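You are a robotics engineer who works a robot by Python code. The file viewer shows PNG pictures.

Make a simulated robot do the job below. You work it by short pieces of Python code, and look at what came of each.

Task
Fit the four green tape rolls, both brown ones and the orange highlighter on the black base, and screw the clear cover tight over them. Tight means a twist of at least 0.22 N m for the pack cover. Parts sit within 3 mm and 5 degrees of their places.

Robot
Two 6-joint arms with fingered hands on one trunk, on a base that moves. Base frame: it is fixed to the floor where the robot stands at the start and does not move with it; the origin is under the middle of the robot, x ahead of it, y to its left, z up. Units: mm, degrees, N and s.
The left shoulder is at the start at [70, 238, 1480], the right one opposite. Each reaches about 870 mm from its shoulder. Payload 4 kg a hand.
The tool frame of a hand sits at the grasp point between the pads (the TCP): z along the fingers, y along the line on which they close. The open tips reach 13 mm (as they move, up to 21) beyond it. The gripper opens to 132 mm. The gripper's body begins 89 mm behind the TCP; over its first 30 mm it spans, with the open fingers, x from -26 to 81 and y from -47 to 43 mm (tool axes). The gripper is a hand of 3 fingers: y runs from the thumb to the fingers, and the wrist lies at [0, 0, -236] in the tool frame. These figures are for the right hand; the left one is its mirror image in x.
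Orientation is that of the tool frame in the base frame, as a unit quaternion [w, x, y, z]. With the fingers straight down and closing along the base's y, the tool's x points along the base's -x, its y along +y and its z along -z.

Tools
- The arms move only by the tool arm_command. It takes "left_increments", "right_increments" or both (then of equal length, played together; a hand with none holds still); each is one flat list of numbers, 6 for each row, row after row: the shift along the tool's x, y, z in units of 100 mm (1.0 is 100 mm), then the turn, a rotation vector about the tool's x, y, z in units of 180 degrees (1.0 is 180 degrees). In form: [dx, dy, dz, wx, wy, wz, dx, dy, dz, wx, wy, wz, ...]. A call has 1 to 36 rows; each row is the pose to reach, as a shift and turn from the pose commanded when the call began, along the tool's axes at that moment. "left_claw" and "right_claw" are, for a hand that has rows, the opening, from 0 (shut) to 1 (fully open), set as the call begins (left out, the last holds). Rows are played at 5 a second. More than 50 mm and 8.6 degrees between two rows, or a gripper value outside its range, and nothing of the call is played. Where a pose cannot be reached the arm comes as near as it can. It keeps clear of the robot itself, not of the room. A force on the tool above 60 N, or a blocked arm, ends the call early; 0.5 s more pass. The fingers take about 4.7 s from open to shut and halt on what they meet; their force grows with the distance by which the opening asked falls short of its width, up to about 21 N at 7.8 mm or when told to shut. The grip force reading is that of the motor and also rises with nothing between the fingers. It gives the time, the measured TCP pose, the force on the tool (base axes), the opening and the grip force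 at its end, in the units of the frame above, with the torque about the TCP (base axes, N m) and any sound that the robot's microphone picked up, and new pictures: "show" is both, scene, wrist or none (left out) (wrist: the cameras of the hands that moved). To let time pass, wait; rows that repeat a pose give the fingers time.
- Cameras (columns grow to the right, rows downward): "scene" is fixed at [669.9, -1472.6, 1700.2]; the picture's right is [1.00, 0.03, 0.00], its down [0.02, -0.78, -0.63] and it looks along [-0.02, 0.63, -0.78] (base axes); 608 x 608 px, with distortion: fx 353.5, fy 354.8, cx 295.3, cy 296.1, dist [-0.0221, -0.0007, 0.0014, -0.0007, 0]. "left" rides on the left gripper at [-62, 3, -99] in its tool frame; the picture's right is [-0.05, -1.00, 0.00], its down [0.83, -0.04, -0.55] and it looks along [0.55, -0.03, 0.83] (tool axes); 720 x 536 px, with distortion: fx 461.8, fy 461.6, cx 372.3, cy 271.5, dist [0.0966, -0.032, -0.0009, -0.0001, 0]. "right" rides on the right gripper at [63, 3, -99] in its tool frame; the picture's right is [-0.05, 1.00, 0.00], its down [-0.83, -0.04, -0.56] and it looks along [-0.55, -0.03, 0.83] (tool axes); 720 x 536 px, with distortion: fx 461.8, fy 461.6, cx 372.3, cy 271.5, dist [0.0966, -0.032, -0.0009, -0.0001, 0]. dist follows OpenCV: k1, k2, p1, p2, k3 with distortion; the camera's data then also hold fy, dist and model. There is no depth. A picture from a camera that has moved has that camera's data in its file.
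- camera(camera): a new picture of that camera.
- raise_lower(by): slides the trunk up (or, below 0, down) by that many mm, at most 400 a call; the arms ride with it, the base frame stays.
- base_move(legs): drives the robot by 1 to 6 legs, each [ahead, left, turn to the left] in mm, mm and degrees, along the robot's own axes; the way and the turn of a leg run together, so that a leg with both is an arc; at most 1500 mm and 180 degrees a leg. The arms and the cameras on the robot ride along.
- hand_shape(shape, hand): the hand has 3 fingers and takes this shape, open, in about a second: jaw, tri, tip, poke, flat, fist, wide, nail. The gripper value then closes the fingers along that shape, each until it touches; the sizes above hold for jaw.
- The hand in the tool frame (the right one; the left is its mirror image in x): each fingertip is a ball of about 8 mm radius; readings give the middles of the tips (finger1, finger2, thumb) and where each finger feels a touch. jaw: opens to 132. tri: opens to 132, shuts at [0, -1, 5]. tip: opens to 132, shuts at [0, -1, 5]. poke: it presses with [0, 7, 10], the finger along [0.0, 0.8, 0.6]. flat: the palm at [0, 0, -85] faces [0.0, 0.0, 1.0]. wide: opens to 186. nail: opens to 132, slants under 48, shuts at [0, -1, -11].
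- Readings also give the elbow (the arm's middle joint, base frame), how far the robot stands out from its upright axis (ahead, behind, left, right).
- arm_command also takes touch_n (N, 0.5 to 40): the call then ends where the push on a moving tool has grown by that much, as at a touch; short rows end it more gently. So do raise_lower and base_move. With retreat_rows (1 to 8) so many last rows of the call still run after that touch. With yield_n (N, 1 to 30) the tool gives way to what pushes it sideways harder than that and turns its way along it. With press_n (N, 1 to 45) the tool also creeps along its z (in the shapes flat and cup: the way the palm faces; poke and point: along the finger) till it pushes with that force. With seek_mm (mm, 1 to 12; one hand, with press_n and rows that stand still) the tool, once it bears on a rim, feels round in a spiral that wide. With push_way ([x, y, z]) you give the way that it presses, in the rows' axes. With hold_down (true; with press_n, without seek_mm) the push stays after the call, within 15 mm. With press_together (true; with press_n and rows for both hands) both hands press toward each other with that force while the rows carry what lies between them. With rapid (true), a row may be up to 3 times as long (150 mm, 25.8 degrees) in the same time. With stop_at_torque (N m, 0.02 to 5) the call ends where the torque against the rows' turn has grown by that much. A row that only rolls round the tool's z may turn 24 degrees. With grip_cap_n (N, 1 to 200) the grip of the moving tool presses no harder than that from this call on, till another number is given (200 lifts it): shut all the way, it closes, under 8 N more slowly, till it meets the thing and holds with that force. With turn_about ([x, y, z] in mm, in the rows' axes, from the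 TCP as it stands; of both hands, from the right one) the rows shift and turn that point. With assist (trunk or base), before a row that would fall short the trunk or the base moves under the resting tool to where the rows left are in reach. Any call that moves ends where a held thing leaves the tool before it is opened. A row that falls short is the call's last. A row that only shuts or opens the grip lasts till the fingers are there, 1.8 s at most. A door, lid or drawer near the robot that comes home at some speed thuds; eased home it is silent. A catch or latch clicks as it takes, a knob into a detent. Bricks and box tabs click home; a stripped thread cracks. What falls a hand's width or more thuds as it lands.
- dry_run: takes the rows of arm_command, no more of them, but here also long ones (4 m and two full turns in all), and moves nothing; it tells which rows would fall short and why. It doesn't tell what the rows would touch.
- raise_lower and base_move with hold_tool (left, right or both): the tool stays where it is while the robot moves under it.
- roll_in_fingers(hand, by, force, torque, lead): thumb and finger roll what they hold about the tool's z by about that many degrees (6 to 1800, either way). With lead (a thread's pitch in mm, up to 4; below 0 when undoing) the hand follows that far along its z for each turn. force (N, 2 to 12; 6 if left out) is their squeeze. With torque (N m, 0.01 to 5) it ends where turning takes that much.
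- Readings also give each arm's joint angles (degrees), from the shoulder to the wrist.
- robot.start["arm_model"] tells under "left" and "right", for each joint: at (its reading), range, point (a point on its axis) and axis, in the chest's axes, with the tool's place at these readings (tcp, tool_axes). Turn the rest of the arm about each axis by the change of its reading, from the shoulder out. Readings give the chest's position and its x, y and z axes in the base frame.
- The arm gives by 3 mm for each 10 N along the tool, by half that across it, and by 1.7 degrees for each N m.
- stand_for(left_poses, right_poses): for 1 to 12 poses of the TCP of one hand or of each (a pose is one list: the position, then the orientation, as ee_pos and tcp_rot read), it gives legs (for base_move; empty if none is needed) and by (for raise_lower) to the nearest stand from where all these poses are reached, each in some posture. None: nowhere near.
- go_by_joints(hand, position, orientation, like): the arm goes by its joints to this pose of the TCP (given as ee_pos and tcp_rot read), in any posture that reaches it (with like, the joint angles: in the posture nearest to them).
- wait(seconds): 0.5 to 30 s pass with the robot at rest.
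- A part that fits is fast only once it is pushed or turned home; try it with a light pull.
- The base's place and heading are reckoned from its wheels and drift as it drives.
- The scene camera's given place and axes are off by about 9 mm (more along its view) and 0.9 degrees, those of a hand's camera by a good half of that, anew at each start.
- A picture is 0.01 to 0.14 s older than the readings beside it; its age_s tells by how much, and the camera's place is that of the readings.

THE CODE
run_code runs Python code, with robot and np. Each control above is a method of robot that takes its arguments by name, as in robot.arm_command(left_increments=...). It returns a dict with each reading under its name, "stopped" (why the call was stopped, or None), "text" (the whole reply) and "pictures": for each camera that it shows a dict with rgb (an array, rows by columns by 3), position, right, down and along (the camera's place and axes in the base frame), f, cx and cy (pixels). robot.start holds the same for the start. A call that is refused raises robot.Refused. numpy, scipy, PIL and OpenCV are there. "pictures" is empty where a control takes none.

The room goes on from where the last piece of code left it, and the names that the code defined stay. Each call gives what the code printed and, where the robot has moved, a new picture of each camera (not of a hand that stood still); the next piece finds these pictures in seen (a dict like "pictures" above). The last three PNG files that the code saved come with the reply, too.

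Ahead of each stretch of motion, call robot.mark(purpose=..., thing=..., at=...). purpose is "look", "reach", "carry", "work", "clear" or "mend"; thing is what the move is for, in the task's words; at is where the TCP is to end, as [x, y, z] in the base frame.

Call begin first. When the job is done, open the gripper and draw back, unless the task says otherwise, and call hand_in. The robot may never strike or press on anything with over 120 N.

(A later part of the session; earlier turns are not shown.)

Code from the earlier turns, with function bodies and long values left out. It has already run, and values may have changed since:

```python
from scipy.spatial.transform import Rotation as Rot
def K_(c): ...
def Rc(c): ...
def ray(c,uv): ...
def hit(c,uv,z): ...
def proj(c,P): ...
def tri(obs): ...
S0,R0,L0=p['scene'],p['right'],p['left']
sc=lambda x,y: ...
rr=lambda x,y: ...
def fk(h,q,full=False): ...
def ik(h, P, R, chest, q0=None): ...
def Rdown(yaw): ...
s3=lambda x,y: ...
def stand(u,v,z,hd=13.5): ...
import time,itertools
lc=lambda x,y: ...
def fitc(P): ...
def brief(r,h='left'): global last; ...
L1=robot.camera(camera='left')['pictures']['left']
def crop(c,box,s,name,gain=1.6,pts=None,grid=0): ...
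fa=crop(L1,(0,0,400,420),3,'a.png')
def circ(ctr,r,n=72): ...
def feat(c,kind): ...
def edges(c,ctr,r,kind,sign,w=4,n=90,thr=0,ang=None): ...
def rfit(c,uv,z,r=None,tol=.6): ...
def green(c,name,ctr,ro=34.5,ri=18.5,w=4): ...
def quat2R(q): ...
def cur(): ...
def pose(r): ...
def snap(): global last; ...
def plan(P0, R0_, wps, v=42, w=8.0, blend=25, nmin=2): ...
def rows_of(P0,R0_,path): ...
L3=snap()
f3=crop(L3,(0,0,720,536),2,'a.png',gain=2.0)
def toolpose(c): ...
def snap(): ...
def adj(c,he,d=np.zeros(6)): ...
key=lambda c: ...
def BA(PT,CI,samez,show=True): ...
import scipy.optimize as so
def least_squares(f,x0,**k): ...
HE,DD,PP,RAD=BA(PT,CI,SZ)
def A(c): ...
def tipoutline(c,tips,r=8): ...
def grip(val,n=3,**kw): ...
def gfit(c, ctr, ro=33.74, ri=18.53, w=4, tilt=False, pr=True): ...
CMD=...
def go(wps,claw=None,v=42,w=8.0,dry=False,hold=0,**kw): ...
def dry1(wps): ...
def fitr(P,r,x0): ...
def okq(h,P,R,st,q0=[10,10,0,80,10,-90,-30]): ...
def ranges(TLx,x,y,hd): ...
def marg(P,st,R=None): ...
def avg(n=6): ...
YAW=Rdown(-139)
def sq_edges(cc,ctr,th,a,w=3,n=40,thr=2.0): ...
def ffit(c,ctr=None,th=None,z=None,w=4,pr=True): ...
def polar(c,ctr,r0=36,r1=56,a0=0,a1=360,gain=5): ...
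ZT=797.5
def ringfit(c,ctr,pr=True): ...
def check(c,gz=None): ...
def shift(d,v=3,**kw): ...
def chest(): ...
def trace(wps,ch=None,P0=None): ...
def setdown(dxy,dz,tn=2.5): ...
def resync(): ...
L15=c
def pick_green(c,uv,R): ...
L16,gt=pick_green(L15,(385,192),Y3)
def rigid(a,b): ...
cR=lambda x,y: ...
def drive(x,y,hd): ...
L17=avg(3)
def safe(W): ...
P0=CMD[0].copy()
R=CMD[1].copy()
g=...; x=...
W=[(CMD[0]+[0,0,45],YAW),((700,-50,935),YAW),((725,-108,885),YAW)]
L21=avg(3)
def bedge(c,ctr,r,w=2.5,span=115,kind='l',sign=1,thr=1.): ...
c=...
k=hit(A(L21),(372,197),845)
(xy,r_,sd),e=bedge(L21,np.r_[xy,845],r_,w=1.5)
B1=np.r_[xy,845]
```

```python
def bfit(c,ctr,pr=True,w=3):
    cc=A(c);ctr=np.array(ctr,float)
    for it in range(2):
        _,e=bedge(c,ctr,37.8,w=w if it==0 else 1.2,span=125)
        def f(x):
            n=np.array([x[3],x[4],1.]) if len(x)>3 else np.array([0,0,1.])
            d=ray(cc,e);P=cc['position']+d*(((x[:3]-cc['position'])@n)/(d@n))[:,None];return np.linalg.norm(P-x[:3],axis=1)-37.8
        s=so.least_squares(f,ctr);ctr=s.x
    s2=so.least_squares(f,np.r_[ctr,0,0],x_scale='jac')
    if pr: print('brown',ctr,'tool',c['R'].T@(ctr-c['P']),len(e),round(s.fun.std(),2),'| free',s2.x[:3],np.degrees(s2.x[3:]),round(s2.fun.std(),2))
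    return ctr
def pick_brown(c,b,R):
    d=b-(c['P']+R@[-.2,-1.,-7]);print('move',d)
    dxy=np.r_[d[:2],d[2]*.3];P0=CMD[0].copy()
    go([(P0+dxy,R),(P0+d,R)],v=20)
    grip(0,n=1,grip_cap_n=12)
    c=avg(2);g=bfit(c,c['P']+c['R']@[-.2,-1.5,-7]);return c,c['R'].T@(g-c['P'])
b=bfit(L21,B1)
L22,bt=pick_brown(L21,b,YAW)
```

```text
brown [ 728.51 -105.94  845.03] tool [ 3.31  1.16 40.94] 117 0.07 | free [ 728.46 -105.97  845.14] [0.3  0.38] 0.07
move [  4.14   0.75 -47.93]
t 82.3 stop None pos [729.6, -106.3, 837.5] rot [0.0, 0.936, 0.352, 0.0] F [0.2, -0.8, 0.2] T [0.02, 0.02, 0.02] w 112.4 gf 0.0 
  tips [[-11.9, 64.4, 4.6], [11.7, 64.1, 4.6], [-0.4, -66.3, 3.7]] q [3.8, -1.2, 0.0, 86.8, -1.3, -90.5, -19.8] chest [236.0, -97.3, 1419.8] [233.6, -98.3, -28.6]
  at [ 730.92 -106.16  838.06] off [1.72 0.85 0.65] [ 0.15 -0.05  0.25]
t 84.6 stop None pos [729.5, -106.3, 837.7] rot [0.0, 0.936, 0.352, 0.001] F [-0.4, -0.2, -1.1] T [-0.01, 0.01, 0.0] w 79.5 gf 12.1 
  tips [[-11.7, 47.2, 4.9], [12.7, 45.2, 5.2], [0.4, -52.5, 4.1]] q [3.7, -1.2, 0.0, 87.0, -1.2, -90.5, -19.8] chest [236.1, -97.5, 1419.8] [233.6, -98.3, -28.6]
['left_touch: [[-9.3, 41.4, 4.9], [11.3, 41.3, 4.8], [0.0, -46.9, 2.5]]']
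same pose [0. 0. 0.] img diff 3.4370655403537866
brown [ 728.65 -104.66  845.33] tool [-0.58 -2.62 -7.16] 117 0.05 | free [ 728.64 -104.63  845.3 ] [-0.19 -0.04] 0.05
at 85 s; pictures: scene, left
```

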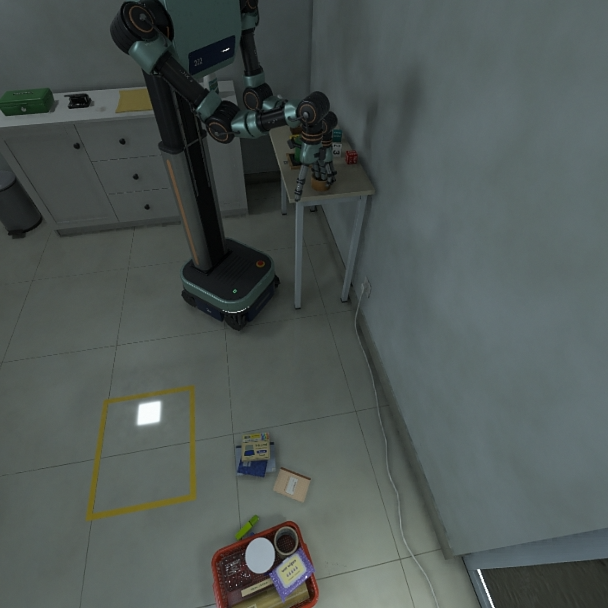

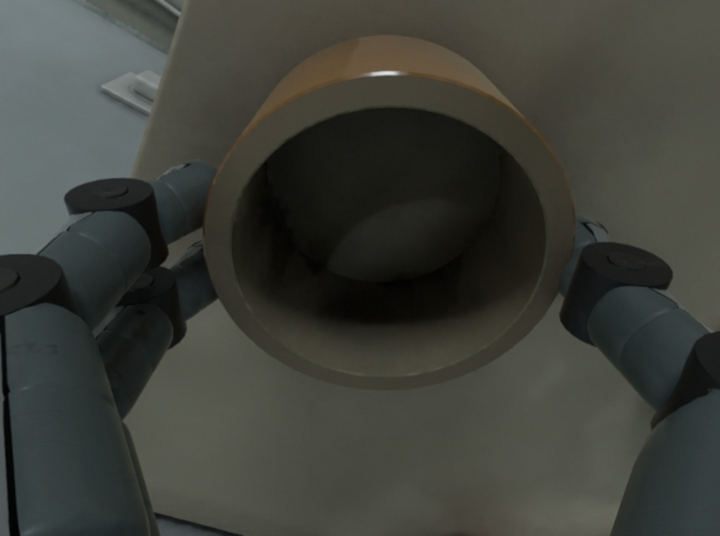

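```python
BC=np.array([638.1,91.8]);off=YAW@np.r_[bt[:2],0];T=BC-off[:2]
robot.mark(purpose='carry',thing='brown tape roll',at=[float(T[0]),float(T[1]),851])
W=[((726,-100,890),YAW),((690,-20,968),YAW),((T[0],T[1],968),YAW),((T[0],T[1],953),YAW)]
if safe(W):
    go(W);c=avg(3);L23=c
    b=bfit(c,c['P']+c['R']@bt);g=gfit(c,[637.9,91.1,905.7],w=2.5);print(b-g)
    try: x=ffit(c);print(b-x[:3])
    except Exception as e: print(e)
```

```text
t 87.1 stop None pos [637.3, 91.4, 952.4] rot [0.001, 0.937, 0.349, 0.001] F [0.2, 0.4, -1.0] T [-0.02, 0.0, 0.0] w 79.0 gf 12.4 
  tips [[-11.7, 47.2, 4.9], [12.7, 45.2, 5.2], [0.4, -52.5, 4.1]] q [-36.3, 59.3, 0.0, 130.1, 44.8, -79.0, 14.0] chest [237.3, -95.9, 1419.4] [233.6, -98.4, -28.6]
  >> ['left_touch: [[-9.5, 41.1, 4.0], [11.0, 41.0, 5.6], [-0.7, -46.6, 1.4]]']
  at [638.93  91.26 952.5 ] off [-1.33  1.06 -0.5 ] [ 0.    0.01 -0.17]
same pose [0. 0. 0.] img diff 1.2815980859590934
brown [636.12  92.9  960.49] tool [-1.06 -3.08 -7.99] 101 0.06 | free [636.1   92.88 960.51] [0.16 0.23] 0.05
green [638.23  91.65 906.4 ] tool [-0.28 -0.75 46.1 ] n [67, 111] rms 0.26 | free [638.15  91.51 906.94] [0.93 0.24] 0.25
[-2.11  1.25 54.09]
frame [638.02  92.68 811.37  13.58 107.6 ] n [ 2  9 17 21] rms 0.05
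[ -1.9    0.23 149.12]
at 87 s; pictures: scene, left
```

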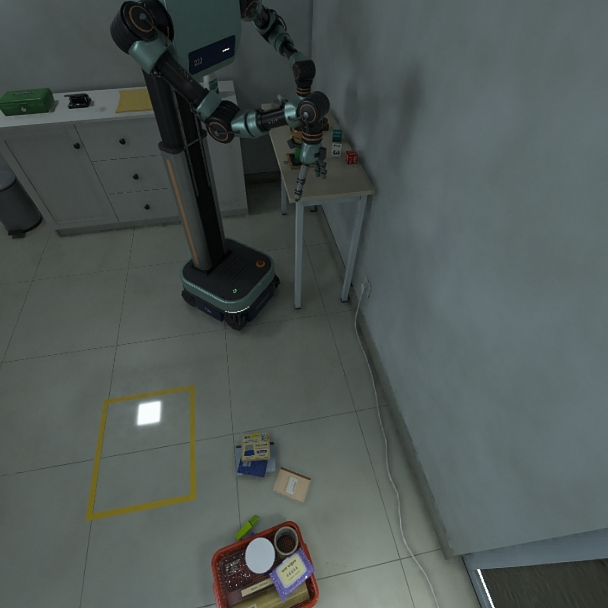

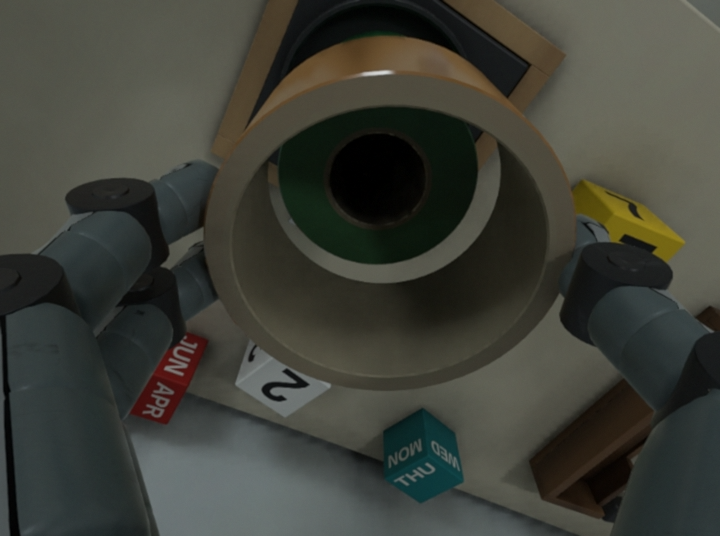

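```python
P0=CMD[0].copy();R=CMD[1].copy()
go([(P0+[1.4,-.7,-3],R),(P0+[1.4,-.5,-87],R)],v=5,touch_n=3)
c=avg(3);L24=c
b=bfit(c,c['P']+c['R']@bt);b0=c['P']+c['R']@bt;x=ffit(c);print(b-x[:3],b0-x[:3])
```

```text
t 91.6 stop None pos [641.3, 90.3, 865.7] rot [0.001, 0.937, 0.349, 0.0] F [-0.4, -0.3, -0.6] T [-0.01, 0.0, -0.03] w 79.0 gf 12.2 
  tips [[-11.7, 47.2, 4.9], [12.7, 45.2, 5.2], [0.4, -52.5, 4.1]] q [-30.2, 34.6, 0.0, 115.1, 29.7, -81.0, -6.2] chest [237.3, -95.9, 1419.4] [233.6, -98.3, -28.6]
  >> ['left_touch: [[-9.6, 40.8, 4.6], [10.6, 40.5, 5.6], [0.6, -46.8, 1.5]]']
  at [641.03  90.91 863.96] off [-0.17  0.83 -1.87] [ 0.   -0.07 -0.06]
same pose [0. 0. 0.] img diff 3.8121441404090657
brown [638.14  92.06 872.78] tool [-1.42 -2.75 -8.83] 73 0.05 | free [638.16  92.11 873.11] [-0.86 -0.61] 0.04
frame [637.01  93.31 809.4   13.73 107.6 ] n [ 0  8 20 21] rms 0.03
[ 1.13 -1.25 63.39] [ 1.85 -0.8  61.72]
at 92 s; pictures: scene, left
```

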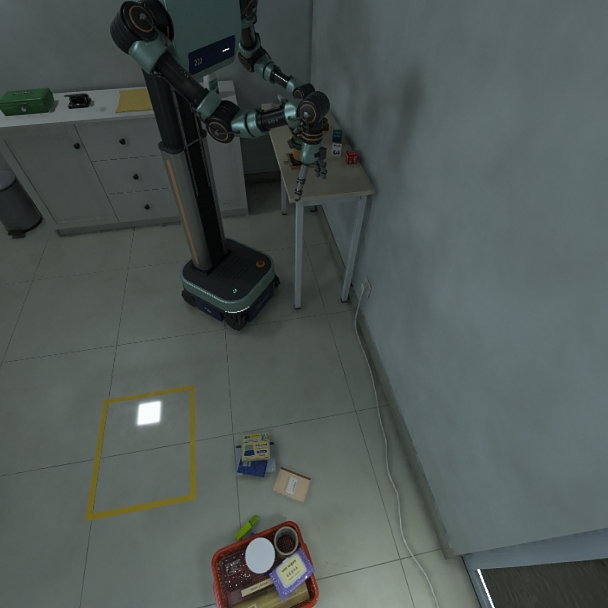

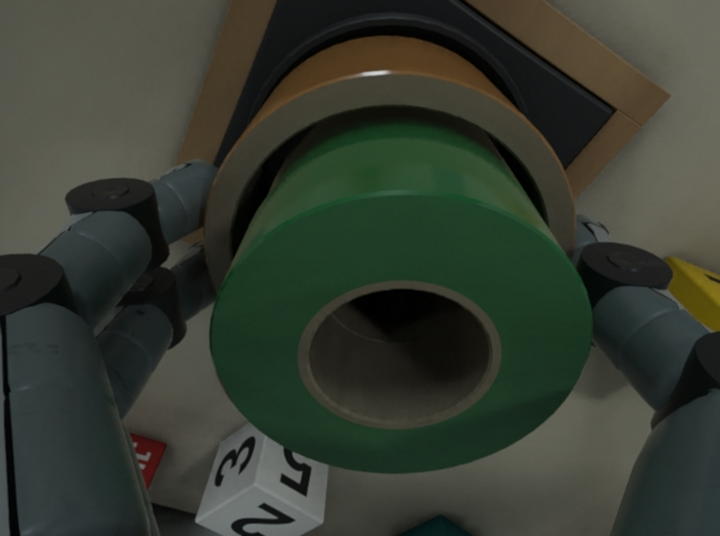

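```python
cc=A(c);g=gfit(c,[637.5,92,905],w=2.5);print('green-frame',g-x[:3])
bb=b0-[0,0,47.6]
e=edges(cc,bb,44.4,'o',-1,w=2.5,thr=1,ang=-139+np.arange(-42,43,1.5));print('brown bottom',fitr(hit(cc,e,bb[2]),44.4,bb[:2])-x[:2],bb-x[:3],len(e))
k=x[:3]+[.55,-.14,11]
e2=edges(cc,k,45.5,'l',1,w=1.1,thr=.6,ang=-139+np.arange(-50,51,1.5));print('ring',fitr(hit(cc,e2,k[2]),45.8,k[:2])-x[:2],len(e2))
c22=A(L22);bb2=L22['P']+L22['R']@bt-[0,0,47.6];e3=edges(c22,bb2,44.4,'o',-1,w=2.5,thr=1,ang=-139+np.arange(-42,43,1.5));print('ref on table',fitr(hit(c22,e3,bb2[2]),44.4,bb2[:2])-bb2[:2])
crop(c,(220,0,560,150),4,'a.png',gain=3,pts=np.vstack([e,e2]))
```

```text
green [637.19  92.34 905.43] tool [ -1.92  -3.56 -41.48] n [112, 120] rms 0.19 | free [637.15  92.33 905.49] [-0.02  0.18] 0.19
green-frame [ 0.18 -0.97 96.04]
brown bottom [ 1.95 -0.62] [ 1.85 -0.8  14.12] 57
ring [ 0.59 -0.14] 68
ref on table [0.19 0.15]
at 92 s; pictures: a.png
```

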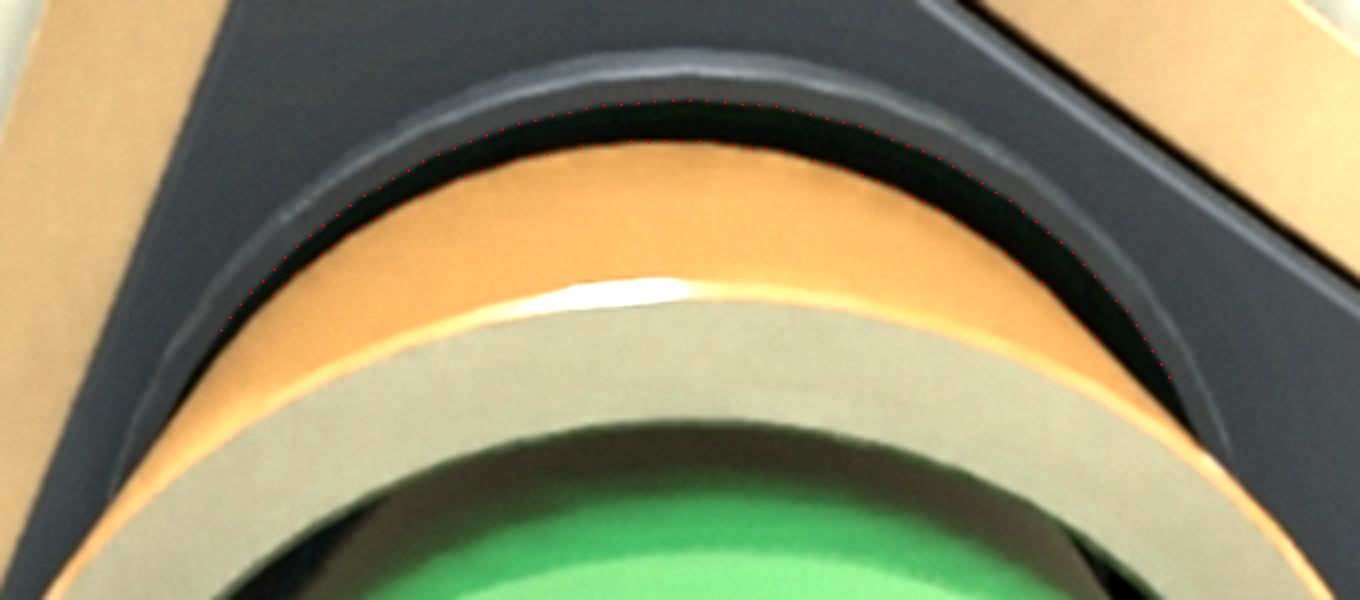

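```python
def bcheck(c):
    cc=A(c);x=ffit(c);bb=c['P']+c['R']@bt-[0,0,47.6];yw=np.degrees(np.arctan2(-c['R'][1,0],-c['R'][0,0]))
    e=edges(cc,bb,44.4,'o',-1,w=2.5,thr=1,ang=yw+np.arange(-42,43,1.5));print('brown bottom-frame',fitr(hit(cc,e,bb[2]),44.4,bb[:2])-x[:2],bb-x[:3],len(e))
    return bb,x
P0=CMD[0].copy();R=CMD[1].copy()
go([(P0+[-1.4,.7,-.3],R),(P0+[-1.4,.7,-18],R)],v=2.2,touch_n=4)
c=avg(2);bb,x=bcheck(c)
```

```text
t 94.3 stop stopped in row 11 (left hand): the force on the tool changed by as much as was asked; the commanded pose now lies on the row's line, as far along as the tool got pos [639.7, 91.3, 850.7] rot [0.001, 0.937, 0.349, 0.0] F [0.4, 0.3, 1.0] T [-0.01, 0.04, -0.02] w 78.9 gf 11.9 
  tips [[-11.7, 47.2, 4.9], [12.7, 45.2, 5.2], [0.4, -52.5, 4.1]] q [-29.8, 32.5, 0.0, 112.6, 28.3, -79.7, -8.2] chest [237.3, -95.9, 1419.3] [233.6, -98.3, -28.6]
  >> ["stopped in row 11 (left hand): the force on the tool changed by as much as was asked; the commanded pose now lies on the row's line, as far along as the tool got", 'left_touch: [[-10.3, 40.3, 4.7], [10.8, 40.9, 4.7], [0.1, -46.7, 2.0]]']
  at [638.98  91.46 850.72] off [-0.75  0.4   3.55] [ 0.11  0.11 -0.07]
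same pose [0. 0. 0.] img diff 4.6336149115533445
frame [635.91  92.7  810.2   13.81 107.6 ] n [ 2  8 22 18] rms 0.07
brown bottom-frame [1.22 1.88] [0.92 0.35 0.08] 57
at 94 s; pictures: scene, left
```

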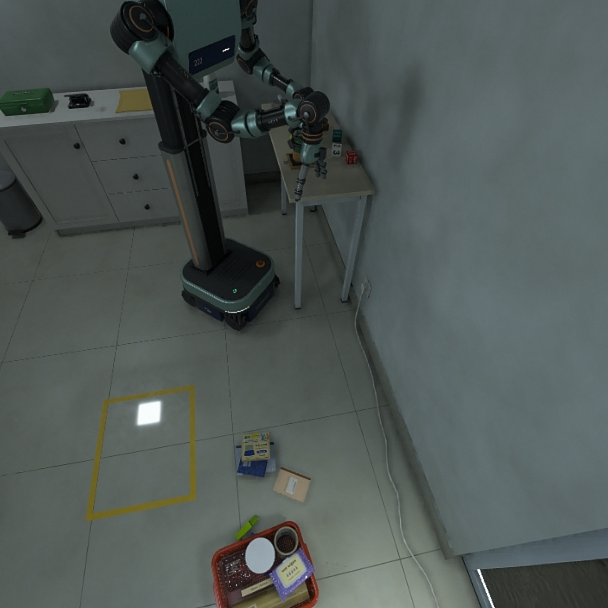

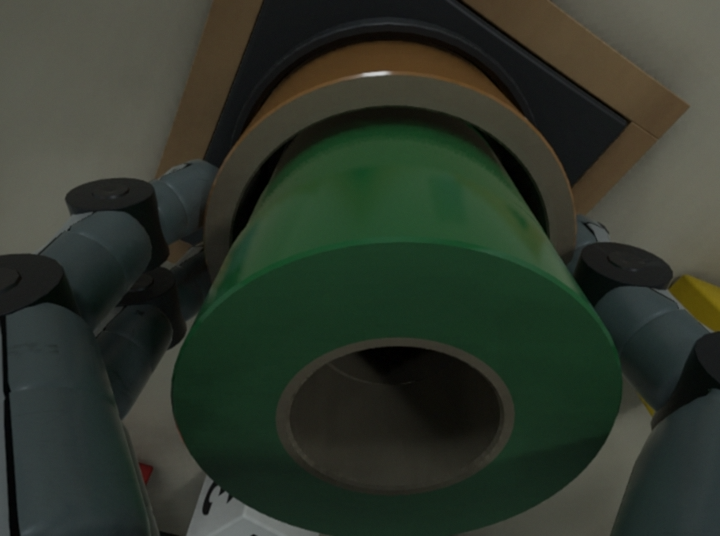

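```python
robot.mark(purpose='clear',thing='brown tape roll',at=[639,91,945])
grip(.85,n=1)
shift([-1,1,95],v=32)
L25=avg(3);g,x=check(L25,905.7);b=bfit(L25,np.r_[x[:2],858],w=2);print(b-x[:3])
f15=crop(L15,(150,290,390,440),6,'a.png',gain=2.4);f16=crop(L16,(130,370,370,520),6,'b.png',gain=2.4);f3b=crop(L3,(170,340,290,480),8,'c.png',gain=2)
```

```text
t 95.7 stop None pos [639.5, 91.2, 850.7] rot [0.001, 0.937, 0.349, 0.0] F [-0.3, -0.5, -0.4] T [0.0, -0.03, -0.03] w 112.3 gf 0.0 
  tips [[-12.4, 63.9, 5.4], [12.5, 62.5, 5.3], [-0.1, -65.4, 3.9]] q [-29.8, 32.5, 0.0, 112.6, 28.3, -79.6, -8.2] chest [237.2, -96.0, 1419.4] [233.6, -98.3, -28.6]
[]
t 97.1 stop None pos [638.9, 93.1, 947.7] rot [0.0, 0.937, 0.349, 0.0] F [0.1, 0.1, 0.2] T [0.0, 0.01, -0.01] w 112.4 gf 0.1 
  tips [[-12.4, 63.9, 5.4], [12.5, 62.5, 5.3], [-0.1, -65.4, 3.9]] q [-36.3, 57.7, 0.0, 129.2, 43.9, -79.1, 12.6] chest [237.6, -95.9, 1419.4] [233.6, -98.3, -28.6]
  at [637.41  92.81 946.34] off [-0.57  0.35  0.63] [-0.05 -0.21  0.04]
same pose [0. 0. 0.] img diff 1.2992710060807076
green [635.81  90.92 906.63] tool [-2.54  0.36 39.71] n [115, 120] rms 0.15 | free [635.73  90.87 907.  ] [0.39 0.6 ] 0.13
frame [635.98  91.91 811.41  13.86 107.6 ] n [ 7 12 16 27] rms 0.05
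ring [636.3   92.01] 45.9 0.08 45 ring-frame [0.32 0.1 ]
  roll-frame [-0.18 -0.98 95.23] roll-ring [-0.49 -1.09]
brown [636.01  91.96 860.64] tool [-1.81 -0.32 85.7 ] 79 0.09 | free [635.94  92.   862.61] [-5.12 -2.49] 0.06
[ 0.03  0.05 49.23]
at 97 s; pictures: scene, left, a.png, b.png, c.png
```

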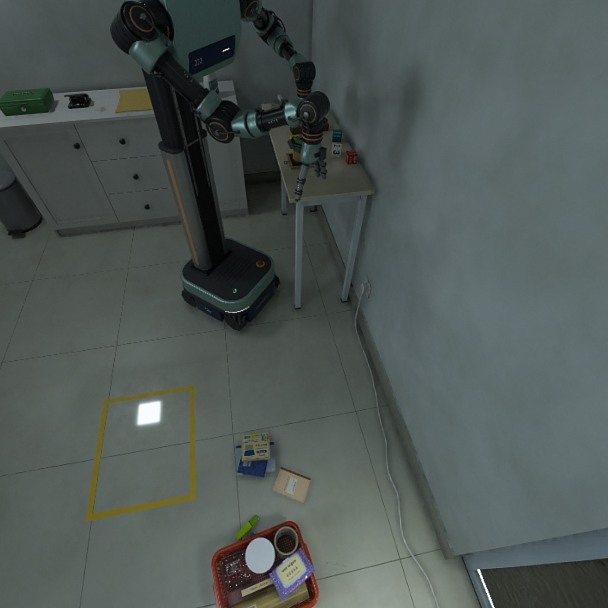

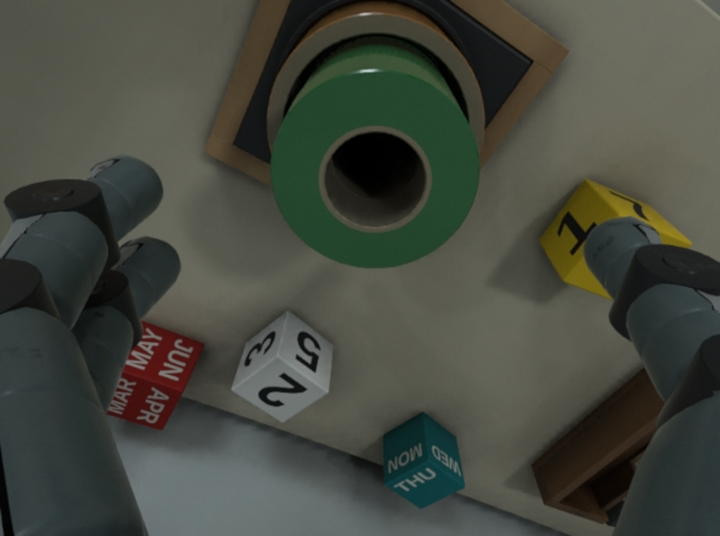

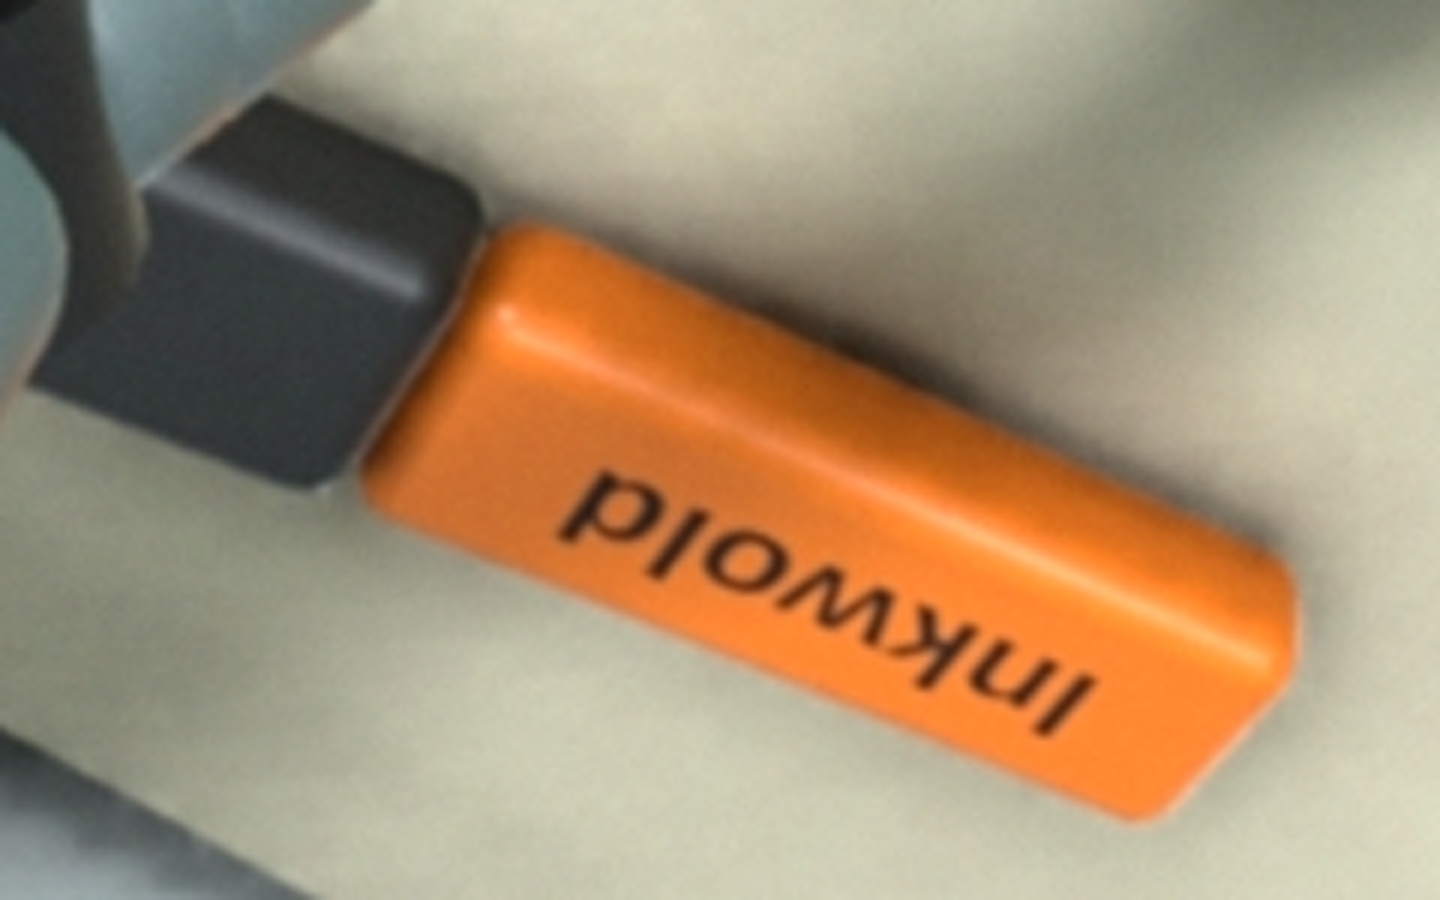

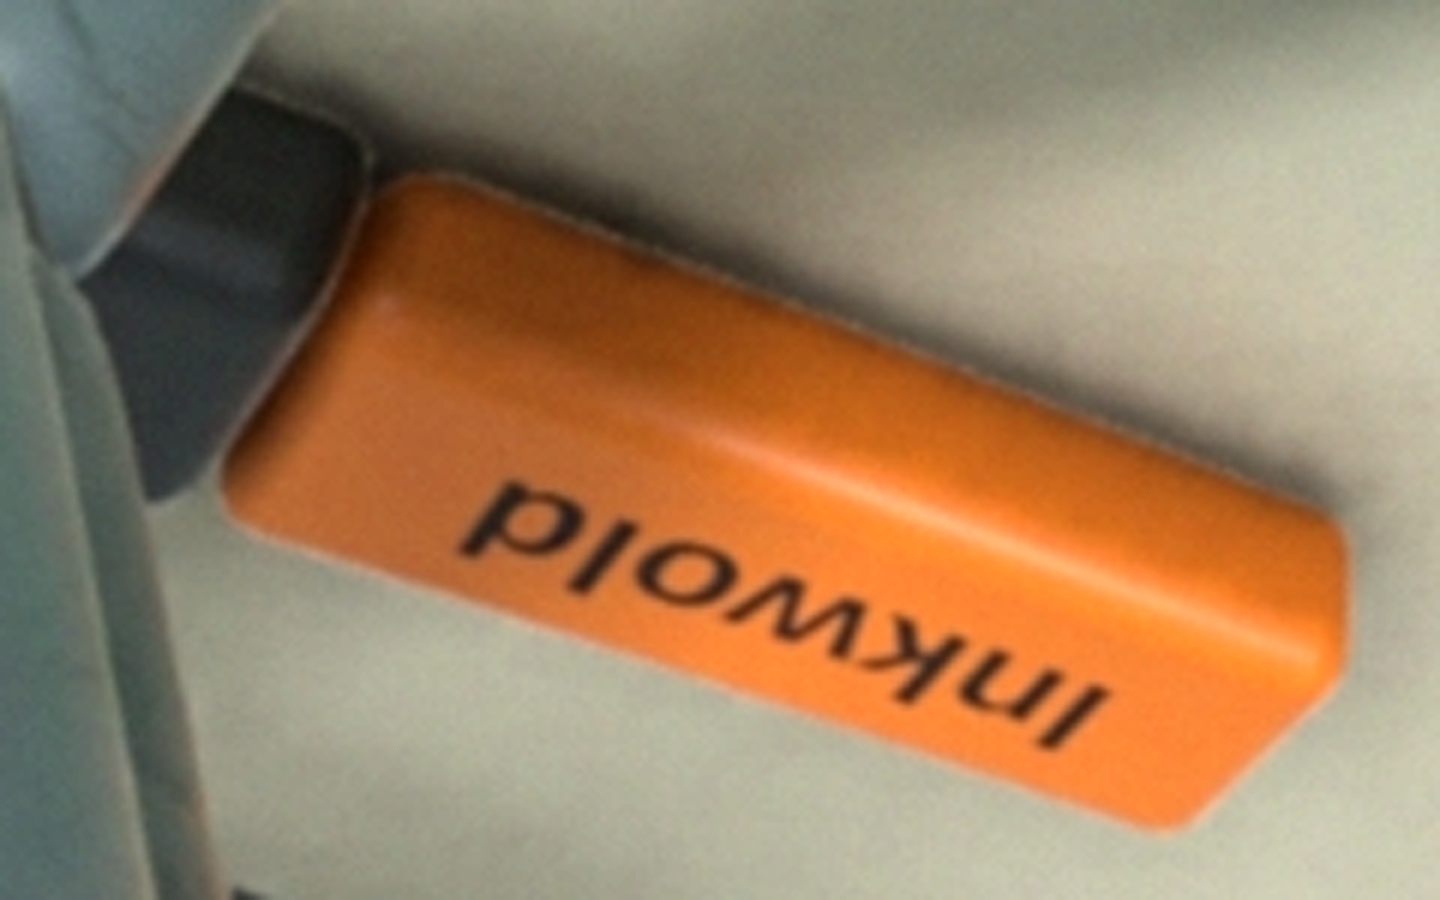

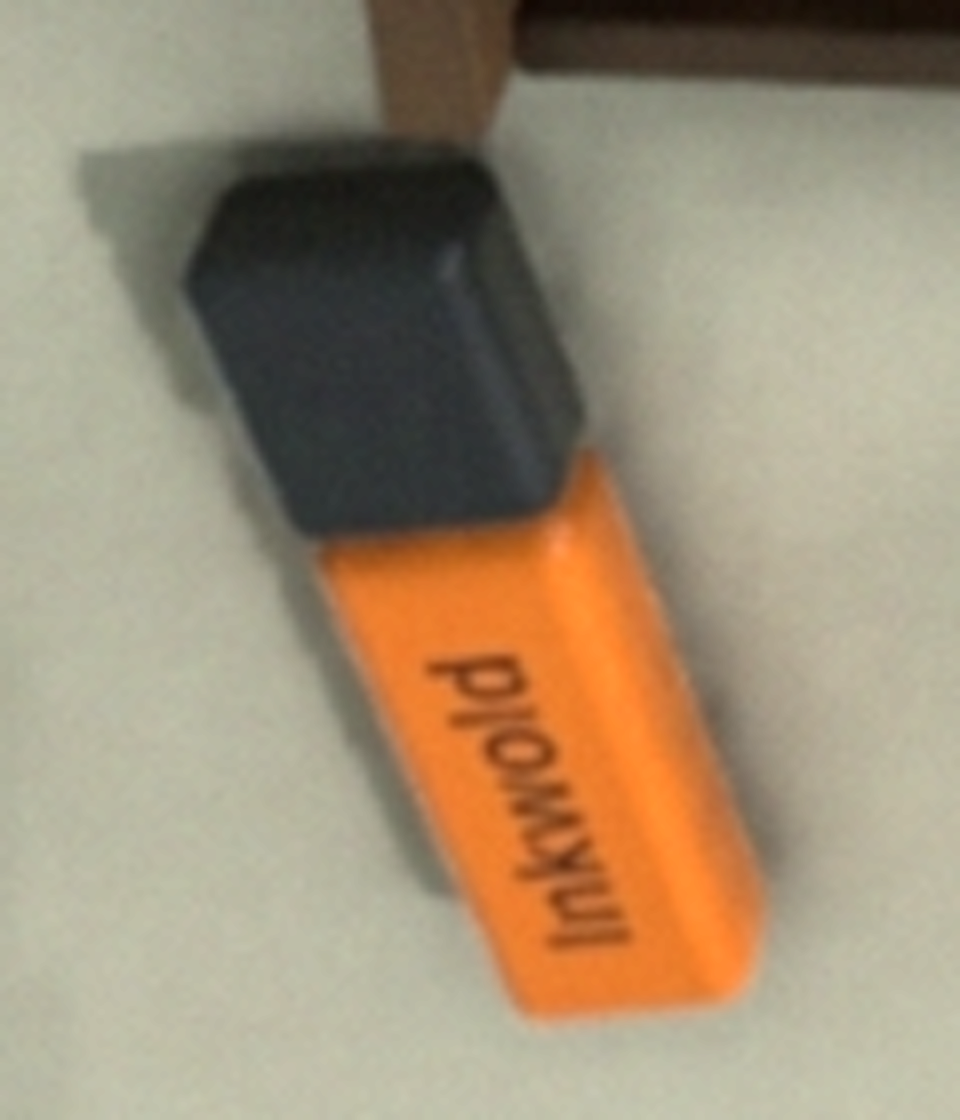

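```python
c15,c16,c3=A(L15),A(L16),adj(L3,HE,DD[key(L3)]);c1=adj(L1,HE,DD[key(L1)])
print(tri([(c15,f15(567,540)),(c16,f16(468,552)),(c3,f3b(428,668))]));print(tri([(c15,f15(1090,675)),(c16,f16(1103,685)),(c3,f3b(630,935))]))
def sil_res(cc,uv,ctr,R,half,rad=3):
    # closest approach of each ray to a rounded box
    d=ray(cc,uv)@R;o=(cc['position']-ctr)@R;t0=-(d@o);ts=t0[:,None]+np.linspace(-70,70,561)[None]
    Q=np.abs(o+ts[...,None]*d[:,None])-(np.array(half)-rad)
    return (np.linalg.norm(np.maximum(Q,0),axis=-1)+np.minimum(Q.max(-1),0)).min(1)-rad
SB=[(c15,[f15(*a) for a in [(600,245),(900,380),(1240,540),(1301,630),(1230,750),(1100,812),(750,668),(420,530)]]),(c16,[f16(*a) for a in [(520,200),(900,345),(1290,498),(1350,610),(1270,750),(1120,822),(700,683),(290,545)]]),(c3,[f3b(*a) for a in [(335,600),(500,980),(620,1017),(758,950),(745,830),(615,490)]]),(c1,[fa(*a) for a in [(158,375),(200,258),(280,338)]])]
SC=[(c15,[f15(*a) for a in [(300,106),(440,168),(50,393),(270,480)]]),(c3,[f3b(*a) for a in [(200,320),(285,505),(205,230),(350,168),(505,200),(578,380)]]),(c1,[fa(*a) for a in [(325,128),(425,115),(410,220)]])]
def hres(x):
    a=np.radians(x[2]);R=Rot.from_euler('z',a).as_matrix();ctr=np.array([x[0],x[1],ZT+x[5]/2]);o=[]
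    for cc,uv in SB: o.append(sil_res(cc,uv,ctr+(np.r_[x[8:10],0] if cc is c3 or cc is c1 else 0),R,[x[3]/2,x[6]/2,x[7]/2]))
    for cc,uv in SC: o.append(sil_res(cc,uv,ctr+(np.r_[x[8:10],0] if cc is c3 or cc is c1 else 0),R,[x[3]/2,x[4]/2,x[5]/2]))
    return np.r_[np.concatenate(o),x[8:10]*.1]
s=so.least_squares(hres,[730,548,118,105,26,17,25,16,0,0]);print(s.x,s.fun.std())
print('bore',rfit(A(L25),edges(A(L25),g,17,'l',1,w=1.2,thr=1),g[2],None,.2)[0])
# cover
print('rib',hit(c1,[fa(565,1170),fa(595,1195),fa(735,1130),fa(712,1104)],928.5))
print('cover foot',fitc(hit(c3,[f3(921,880),f3(945,828),f3(1000,788),f3(1080,771),f3(1150,784),f3(1195,825)],ZT)))
for z in (908,913,918): print(z,fitc(hit(c1,[fa(487,1085),fa(500,1130),fa(560,1188),fa(620,1212),fa(690,1220),fa(760,1205),fa(810,1170)],z)),fitc(hit(A(L0),[lc(*a) for a in [(450,60),(560,200),(700,295),(850,335),(980,308),(1070,235)]],z)))
```

```text
(array([734.14, 553.23, 812.19]), [array([ 1.3, -4.4]), array([-0.7,  1.1]), array([-1.6,  1.7])])
(array([707.68, 584.62, 812.72]), [array([ 0.7, -4. ]), array([-0.2,  1.8]), array([-1.2,  1.3])])
[730.9  555.11 118.04 107.11  24.75  13.73  23.77  13.87  -2.62  -4.  ] 0.6240157337174891
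bore (array([635.69,  90.91]), np.float64(16.4), np.float64(0.08))
rib [[501.35 520.36 928.5 ]
 [489.89 515.61 928.5 ]
 [509.18 468.69 928.5 ]
 [520.1  472.02 928.5 ]]
cover foot (array([502.7 , 495.78]), np.float64(53.7), np.float64(0.72))
908 (array([500.84, 498.48]), np.float64(49.1), np.float64(0.13)) (array([506.  , 496.18]), np.float64(50.2), np.float64(0.12))
913 (array([505.58, 495.55]), np.float64(48.2), np.float64(0.13)) (array([506.32, 494.61]), np.float64(49.4), np.float64(0.12))
918 (array([510.33, 492.63]), np.float64(47.4), np.float64(0.13)) (array([506.64, 493.05]), np.float64(48.6), np.float64(0.12))
at 97 s; pictures: none, as the robot has not moved
```

```python
YB=Rdown(-125);YH=Rdown(-62)
G1=[((486,642,838),YB),((486,642,868),YB),((560,660,870),YB),((636,92,898),YAW),((636,92,966),YAW)]
G2=[((750,515,808),YH),((750,515,880),YH)]
G3=[((502,496,922),YH),((502,496,945),YH),((560,500,985),YH),((636,92,935),YH),((636,92,1048),YH)]
res=[];t0=time.time()
for x_,y_,hd in itertools.product([130,160,190,220],[-120,-90,-60,-30,0,30],[0,-4,-8,-12,-16,-20]):
    a=np.radians(hd);lat=-(636-x_)*np.sin(a)+(92-y_)*np.cos(a)
    if not 185<lat<240: continue
    o=[];zz=[]
    for G,Z in ((G1,[1390,1420,1450]),(G2,[1270,1320,1370,1420]),(G3,[1493])):
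        b_=max((min(marg(P,(x_,y_,z,hd),R) for P,R in G),z) for z in Z);o.append(b_[0]);zz.append(b_[1])
    res.append((min(o),(x_,y_,hd),np.array(o),zz))
res.sort(key=lambda r:-r[0])
for r in res[:25]: print(round(r[0],1),*r[1:])
print(time.time()-t0)
```

```text
2.5 (130, 0, -12) [2.84 5.11 2.54] [1420, 1270, 1493]
2.4 (130, 30, -16) [ 4.82 10.59  2.43] [1450, 1270, 1493]
1.5 (130, 0, -16) [3.07 7.43 1.51] [1420, 1270, 1493]
0.6 (160, -30, -12) [2.23 7.64 0.65] [1420, 1270, 1493]
-2.2 (160, 0, -12) [-0.28 10.95 -2.15] [1450, 1270, 1493]
-2.2 (160, -30, -8) [-1.81  5.27 -2.24] [1420, 1270, 1493]
-10.4 (190, -60, -8) [-10.45   7.29   0.08] [1420, 1270, 1493]
-10.6 (130, -30, -12) [-10.58  -8.66   2.  ] [1390, 1270, 1493]
-12.6 (220, -60, -8) [  1.27  11.9  -12.65] [1420, 1270, 1493]
-13.5 (160, -60, -8) [-13.54  -9.06   1.11] [1390, 1270, 1493]
-14.4 (130, -30, -8) [ -0.01 -14.4    1.64] [1390, 1270, 1493]
-16.7 (190, -30, -12) [  1.46  12.27 -16.67] [1420, 1270, 1493]
-17.1 (220, -90, -4) [-17.1    6.32  -5.87] [1390, 1270, 1493]
-17.2 (160, 30, -16) [ -0.01  14.59 -17.16] [1450, 1270, 1493]
-18.3 (190, -90, -4) [-18.29 -10.89   0.46] [1390, 1270, 1493]
-18.6 (220, -90, -8) [-18.62   8.28  -9.84] [1420, 1270, 1493]
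-19.4 (160, 0, -16) [  5.21  12.26 -19.44] [1450, 1270, 1493]
-21.2 (130, 30, -20) [  7.42  11.88 -21.18] [1450, 1270, 1493]
-24.7 (130, -60, -8) [-20.01 -24.71   2.65] [1390, 1270, 1493]
-27.8 (160, -90, -4) [-27.77 -26.06   1.72] [1390, 1270, 1493]
-28.0 (220, -120, 0) [-28.04 -14.15   0.  ] [1390, 1270, 1493]
-28.9 (220, -60, -12) [  0.57  13.01 -28.87] [1420, 1270, 1493]
-30.5 (220, -30, -12) [  2.55  15.64 -30.46] [1450, 1270, 1493]
-31.0 (130, -60, -4) [-22.42 -31.01   0.83] [1390, 1270, 1493]
-33.0 (190, 0, -16) [  6.45  15.74 -33.  ] [1450, 1270, 1493]
14.177936553955078
at 97 s; pictures: none, as the robot has not moved
```

```python
def Rhor(phi):
    z=np.array([np.cos(np.radians(phi)),np.sin(np.radians(phi)),0]);x=np.array([0,0,-1.]);return np.c_[x,np.cross(z,x),z]
G1=[((486,642,838),YB),((488,642,866),YB),((560,660,870),YB),((636,92,898),YAW),((636,92,960),YAW),((750,515,808),YH)]
res=[];t0=time.time()
for x_,y_,hd,z in itertools.product([170,200,230,260],[-60,-30,0,30,60],[-8,-12,-16,-20,-24],[1410,1430,1450]):
    a=np.radians(hd);lat=-(636-x_)*np.sin(a)+(92-y_)*np.cos(a)
    if not 190<lat<245: continue
    o=[marg(P,(x_,y_,z,hd),R) for P,R in G1];res.append((min(o),(x_,y_,z,hd),np.array(o)))
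res.sort(key=lambda r:-r[0])
for r in res[:8]: print(round(r[0],1),*r[1:])
for st in [(190,0,1390,-17),(190,0,1450,-17)]:
  for phi in (-90,-60,-30,0,30,60):
    o=[]
    for z in (1015,920):
        best=None
        for q0 in ([-20,20,0,100,0,0,90],[-20,20,0,100,90,-40,0],[-20,20,0,100,-90,-40,0],[-20,20,0,100,0,-20,-90]):
            q,e,mg=ik('left',(636,92,z),Rhor(phi),st,q0)
            if e<.5 and not any(np.allclose(q,k,atol=2) for k in o): o.append(q)
    print(st[2],phi,[list(np.round(k).astype(int).tolist()) for k in o])
print(ik('left',(750,515,808),YH,(190,0,1390,-17),[10,10,0,80,10,-90,-30]))
```

```text
1.8 (260, -30, 1450, -20) [10.1   4.21  7.93 20.08  8.6   1.76]
0.4 (230, 0, 1450, -20) [13.29  1.6  11.08 13.02  7.59  0.4 ]
0.1 (260, -60, 1410, -12) [11.85  2.69  8.69 11.96  0.12  2.45]
-1.4 (260, -30, 1450, -16) [11.1   8.33  8.79 10.5   8.21 -1.42]
-6.2 (230, -30, 1410, -12) [14.62 -6.16 11.53  2.4  -1.29  0.7 ]
-6.4 (260, -60, 1410, -8) [12.34 12.5   8.95  0.63 -3.88 -6.37]
-6.5 (260, -30, 1430, -12) [13.82  3.83 11.45 -1.26 -6.51  4.49]
-7.4 (230, 0, 1450, -16) [13.93  7.22 11.55  2.68 -1.13 -7.39]
1390 -90 [[-13, 34, 0, 86, -51, 76, 163], [-13, 34, 0, 86, 129, -76, -17], [-3, 25, 0, 61, -60, 87, 150], [-3, 25, 0, 61, 120, -87, -30]]
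1390 -60 [[-34, 33, 0, 105, -34, 39, 147], [-34, 33, 0, 105, 146, -39, -33], [-24, 21, 0, 82, -41, 54, 140], [-24, 21, 0, 82, 139, -54, -40]]
1390 -30 [[-42, 9, 0, 115, -21, 19, 117], [-42, 9, 0, 115, 159, -19, -63], [-34, 6, 0, 92, -18, 33, 110], [-34, 6, 0, 92, 162, -33, -70]]
1390 0 [[-42, -23, 0, 113, 3, 22, 70], [-33, -15, 0, 90, 15, 36, 65]]
1390 30 []
1390 60 []
1450 -90 [[-8, 28, 0, 72, -57, 83, 156], [-8, 28, 0, 72, 123, -83, -24], [10, 20, 0, 31, -67, 95, 135], [10, 20, 0, 31, 113, -95, -45]]
1450 -60 [[-28, 25, 0, 92, -39, 48, 144], [-28, 25, 0, 92, 141, -48, -36], [-16, 17, 0, 63, -42, 63, 133], [-16, 17, 0, 63, 138, -63, -47]]
1450 -30 [[-37, 7, 0, 101, -19, 28, 112], [-37, 7, 0, 101, 161, -28, -68], [-26, 5, 0, 75, -16, 43, 106], [-26, 5, 0, 75, 164, -43, -74]]
1450 0 [[-37, -17, 0, 99, 13, 31, 65], [-25, -11, 0, 72, 17, 46, 68], [-25, -11, 0, 72, -163, -46, -112]]
1450 30 [[-12, -21, 0, 56, 42, 70, 46], [-12, -21, 0, 56, -138, -71, -134]]
1450 60 []
(array([ 23.27,  43.32,   0.  ,  28.62,  43.32, -66.73,   4.01]), np.float64(3.410605131648481e-13), np.float64(26.617549319436545))
at 97 s; pictures: none, as the robot has not moved
```

```python
G1=[((486,642,838),YB),((490,644,866),YB),((560,660,870),YB),((636,92,898),YAW),((636,92,960),YAW)]
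G2=[((750,515,808),YH),((750,515,880),YH)]
G3=[((502,496,898),YH),((504,496,935),YH),((560,500,965),YH),((636,92,910),YH),((636,92,1028),YH)]
res=[];t0=time.time()
for x_,y_,hd in itertools.product([130,150,170,190,210],[-60,-40,-20,0,20,40],[-8,-10,-12,-14,-16,-18,-20]):
    a=np.radians(hd);lat=-(636-x_)*np.sin(a)+(92-y_)*np.cos(a)
    if not 195<lat<235: continue
    o=[];zz=[]
    for G,Z in ((G1,[1410,1430,1450]),(G2,[1300,1340]),(G3,[1493])):
        b_=max((min(marg(P,(x_,y_,z,hd),R) for P,R in G),z) for z in Z);o.append(b_[0]);zz.append(b_[1])
    res.append((min(o),(x_,y_,hd),np.array(o),zz))
res.sort(key=lambda r:-r[0])
for r in res[:20]: print(round(r[0],1),*r[1:])
print(time.time()-t0)
```

```text
5.5 (130, 20, -16) [6.35 6.86 5.49] [1430, 1300, 1493]
5.5 (130, 40, -18) [7.17 9.85 5.48] [1450, 1300, 1493]
4.9 (130, 20, -18) [5.77 7.79 4.9 ] [1430, 1300, 1493]
4.7 (150, 0, -14) [5.61 7.52 4.74] [1430, 1300, 1493]
4.6 (150, 20, -16) [ 5.4  10.45  4.56] [1450, 1300, 1493]
4.2 (150, 0, -16) [5.05 8.39 4.18] [1430, 1300, 1493]
4.1 (170, -20, -12) [5.03 7.92 4.15] [1430, 1300, 1493]
3.6 (170, -20, -14) [4.5  8.75 3.61] [1430, 1300, 1493]
3.6 (130, 0, -16) [4.07 3.61 4.98] [1430, 1300, 1493]
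3.0 (170, 0, -14) [ 4.02 10.86  3.03] [1450, 1300, 1493]
2.4 (190, -40, -12) [2.4  8.9  3.19] [1430, 1300, 1493]
2.3 (190, -40, -10) [2.25 8.08 3.69] [1430, 1300, 1493]
2.2 (150, -20, -12) [2.17 2.75 4.78] [1410, 1300, 1493]
2.0 (190, -20, -12) [ 3.16 11.08  2.03] [1450, 1300, 1493]
1.7 (210, -40, -10) [ 1.95 11.13  1.68] [1430, 1300, 1493]
1.6 (150, -20, -14) [1.6  4.42 4.24] [1410, 1300, 1493]
1.5 (170, -40, -10) [1.51 3.29 4.15] [1410, 1300, 1493]
1.5 (130, 0, -14) [3.87 1.51 5.55] [1430, 1300, 1493]
1.0 (170, -40, -12) [0.98 4.82 3.66] [1410, 1300, 1493]
0.6 (210, -60, -8) [0.62 8.02 3.34] [1410, 1300, 1493]
20.058539628982544
at 97 s; pictures: none, as the robot has not moved
```

```python
robot.mark(purpose='reach',thing='brown tape roll',at=[486,642,838])
drive(145,11,-16)
```

```text
t 99.1 stop None pos [501.7, 283.8, 947.1] rot [0.001, 0.895, 0.446, -0.001] F [0.3, -0.1, -0.2] T [-0.01, -0.02, 0.0] w 112.4 gf 0.1 
  tips [[-12.4, 63.9, 5.4], [12.5, 62.5, 5.3], [-0.1, -65.4, 3.9]] q [-36.1, 57.5, 0.0, 129.0, 43.9, -79.3, 12.4] chest [148.3, 14.1, 1420.9] [145.6, 15.1, -16.9]
at 99 s; pictures: scene, right, left
```

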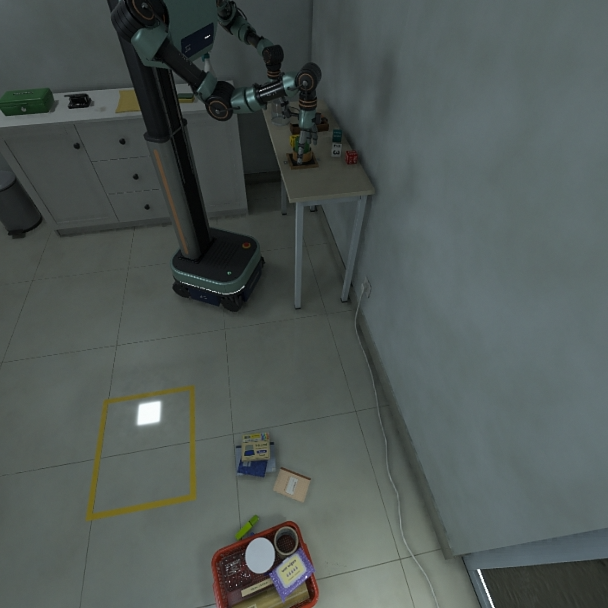

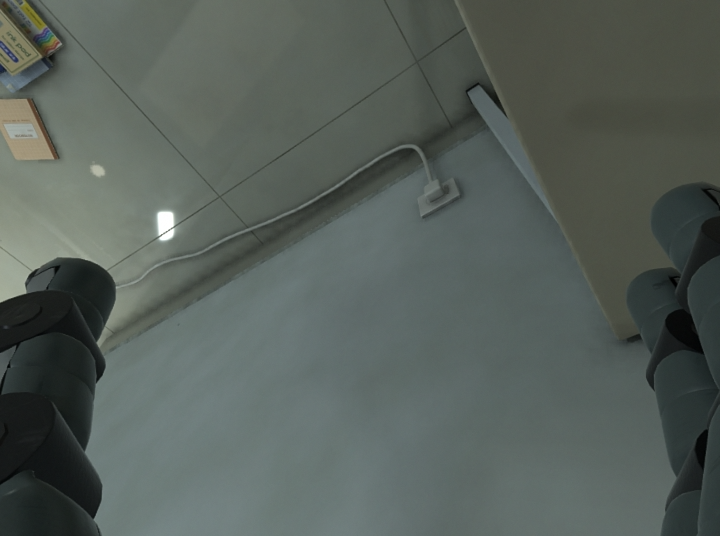

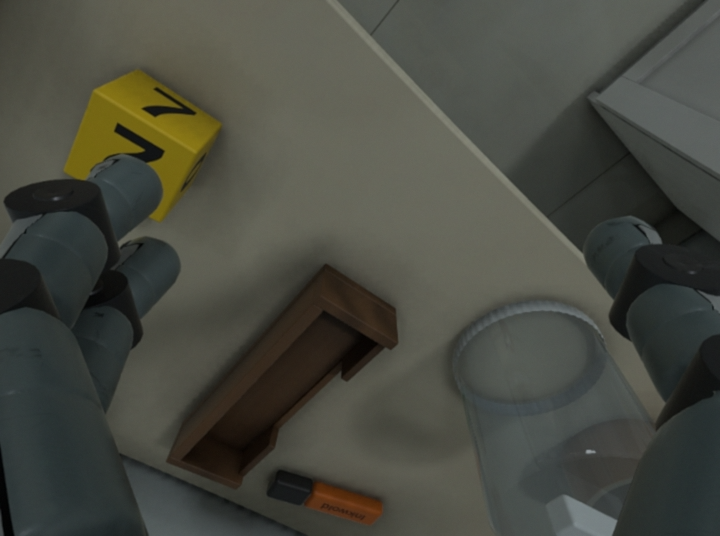

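```python
c=resync();L26=avg(3);cc=A(L26)
for k,uv in (('t3',(398.5,343)),('t8',(322,312)),('t2',(236.5,488)),('t7',(347,381)),('y2',(93,91))):
    P=PP[k]+[0,0,3.5];print(k,hit(cc,uv,P[2])-P)
f26=crop(L26,(430,280,680,536),4,'a.png',gain=2.2,pts=proj(cc,circ([502.5,496,ZT],53.7)))
W=[((650,380,915),YB),((660,600,872),YB),((570,665,866),YB),((490,644,866),YB)]
trace(W+[((486,642,838),YB)])
_=go(W+[((486,642,838),YB)],dry=True)
```

```text
same pose [0. 0. 0.] img diff 1.6140314054726368
t3 [4.44 2.61 0.  ]
t8 [5.64 2.48 0.  ]
t2 [11.88  3.3   0.  ]
t7 [5.15 1.85 0.  ]
y2 [4.62 1.27 0.  ]
[511. 290. 945.] [-34.  57.   0. 126.  45. -79.  10.] 0.0
[536. 307. 939.] [-31.  57.   0. 121.  48. -79.   6.] 0.0
[571. 329. 932.] [-25.  56.   0. 113.  50. -79.  -0.] 0.0
[605. 351. 925.] [-18.  53.   0. 104.  51. -81.  -7.] 0.0
[635. 376. 917.] [-12.  51.   0.  96.  51. -81. -14.] 0.0
[650. 409. 909.] [-10.  52.   0.  88.  53. -79. -20.] 0.0
[653. 450. 901.] [-10.  55.   0.  81.  56. -75. -26.] 0.0
[655. 491. 893.] [ -9.  56.   0.  73.  59. -72. -33.] 0.0
[657. 532. 885.] [ -5.  56.   0.  63.  61. -71. -42.] 0.0
[658. 572. 878.] [  1.  55.   0.  51.  61. -70. -52.] 0.0
[644. 606. 872.] [  4.  55.   0.  41.  62. -68. -60.] 0.0
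[615. 632. 869.] [ -1.  57.   0.  40.  69. -65. -64.] 0.0
[581. 653. 867.] [-11.  60.   0.  42.  77. -61. -66.] 0.0
[543. 657. 866.] [-26.  65.   0.  50.  89. -55. -63.] 0.0
[507. 648. 861.] [-41.  69.   0.  59.  98. -46. -61.] 0.0
[489. 643. 847.] [-43.  67.   0.  61.  98. -43. -60.] 0.0
[486. 642. 838.] [-41.  65.   0.  59.  95. -44. -61.] 0.0
17 rows: every row is in reach
left fingertips at the last pose, as now bent (base frame): [[532.0, 594.0, 832.0], [545.0, 614.0, 833.0], [432.0, 678.0, 834.0]]
at 99 s; pictures: scene, a.png
```

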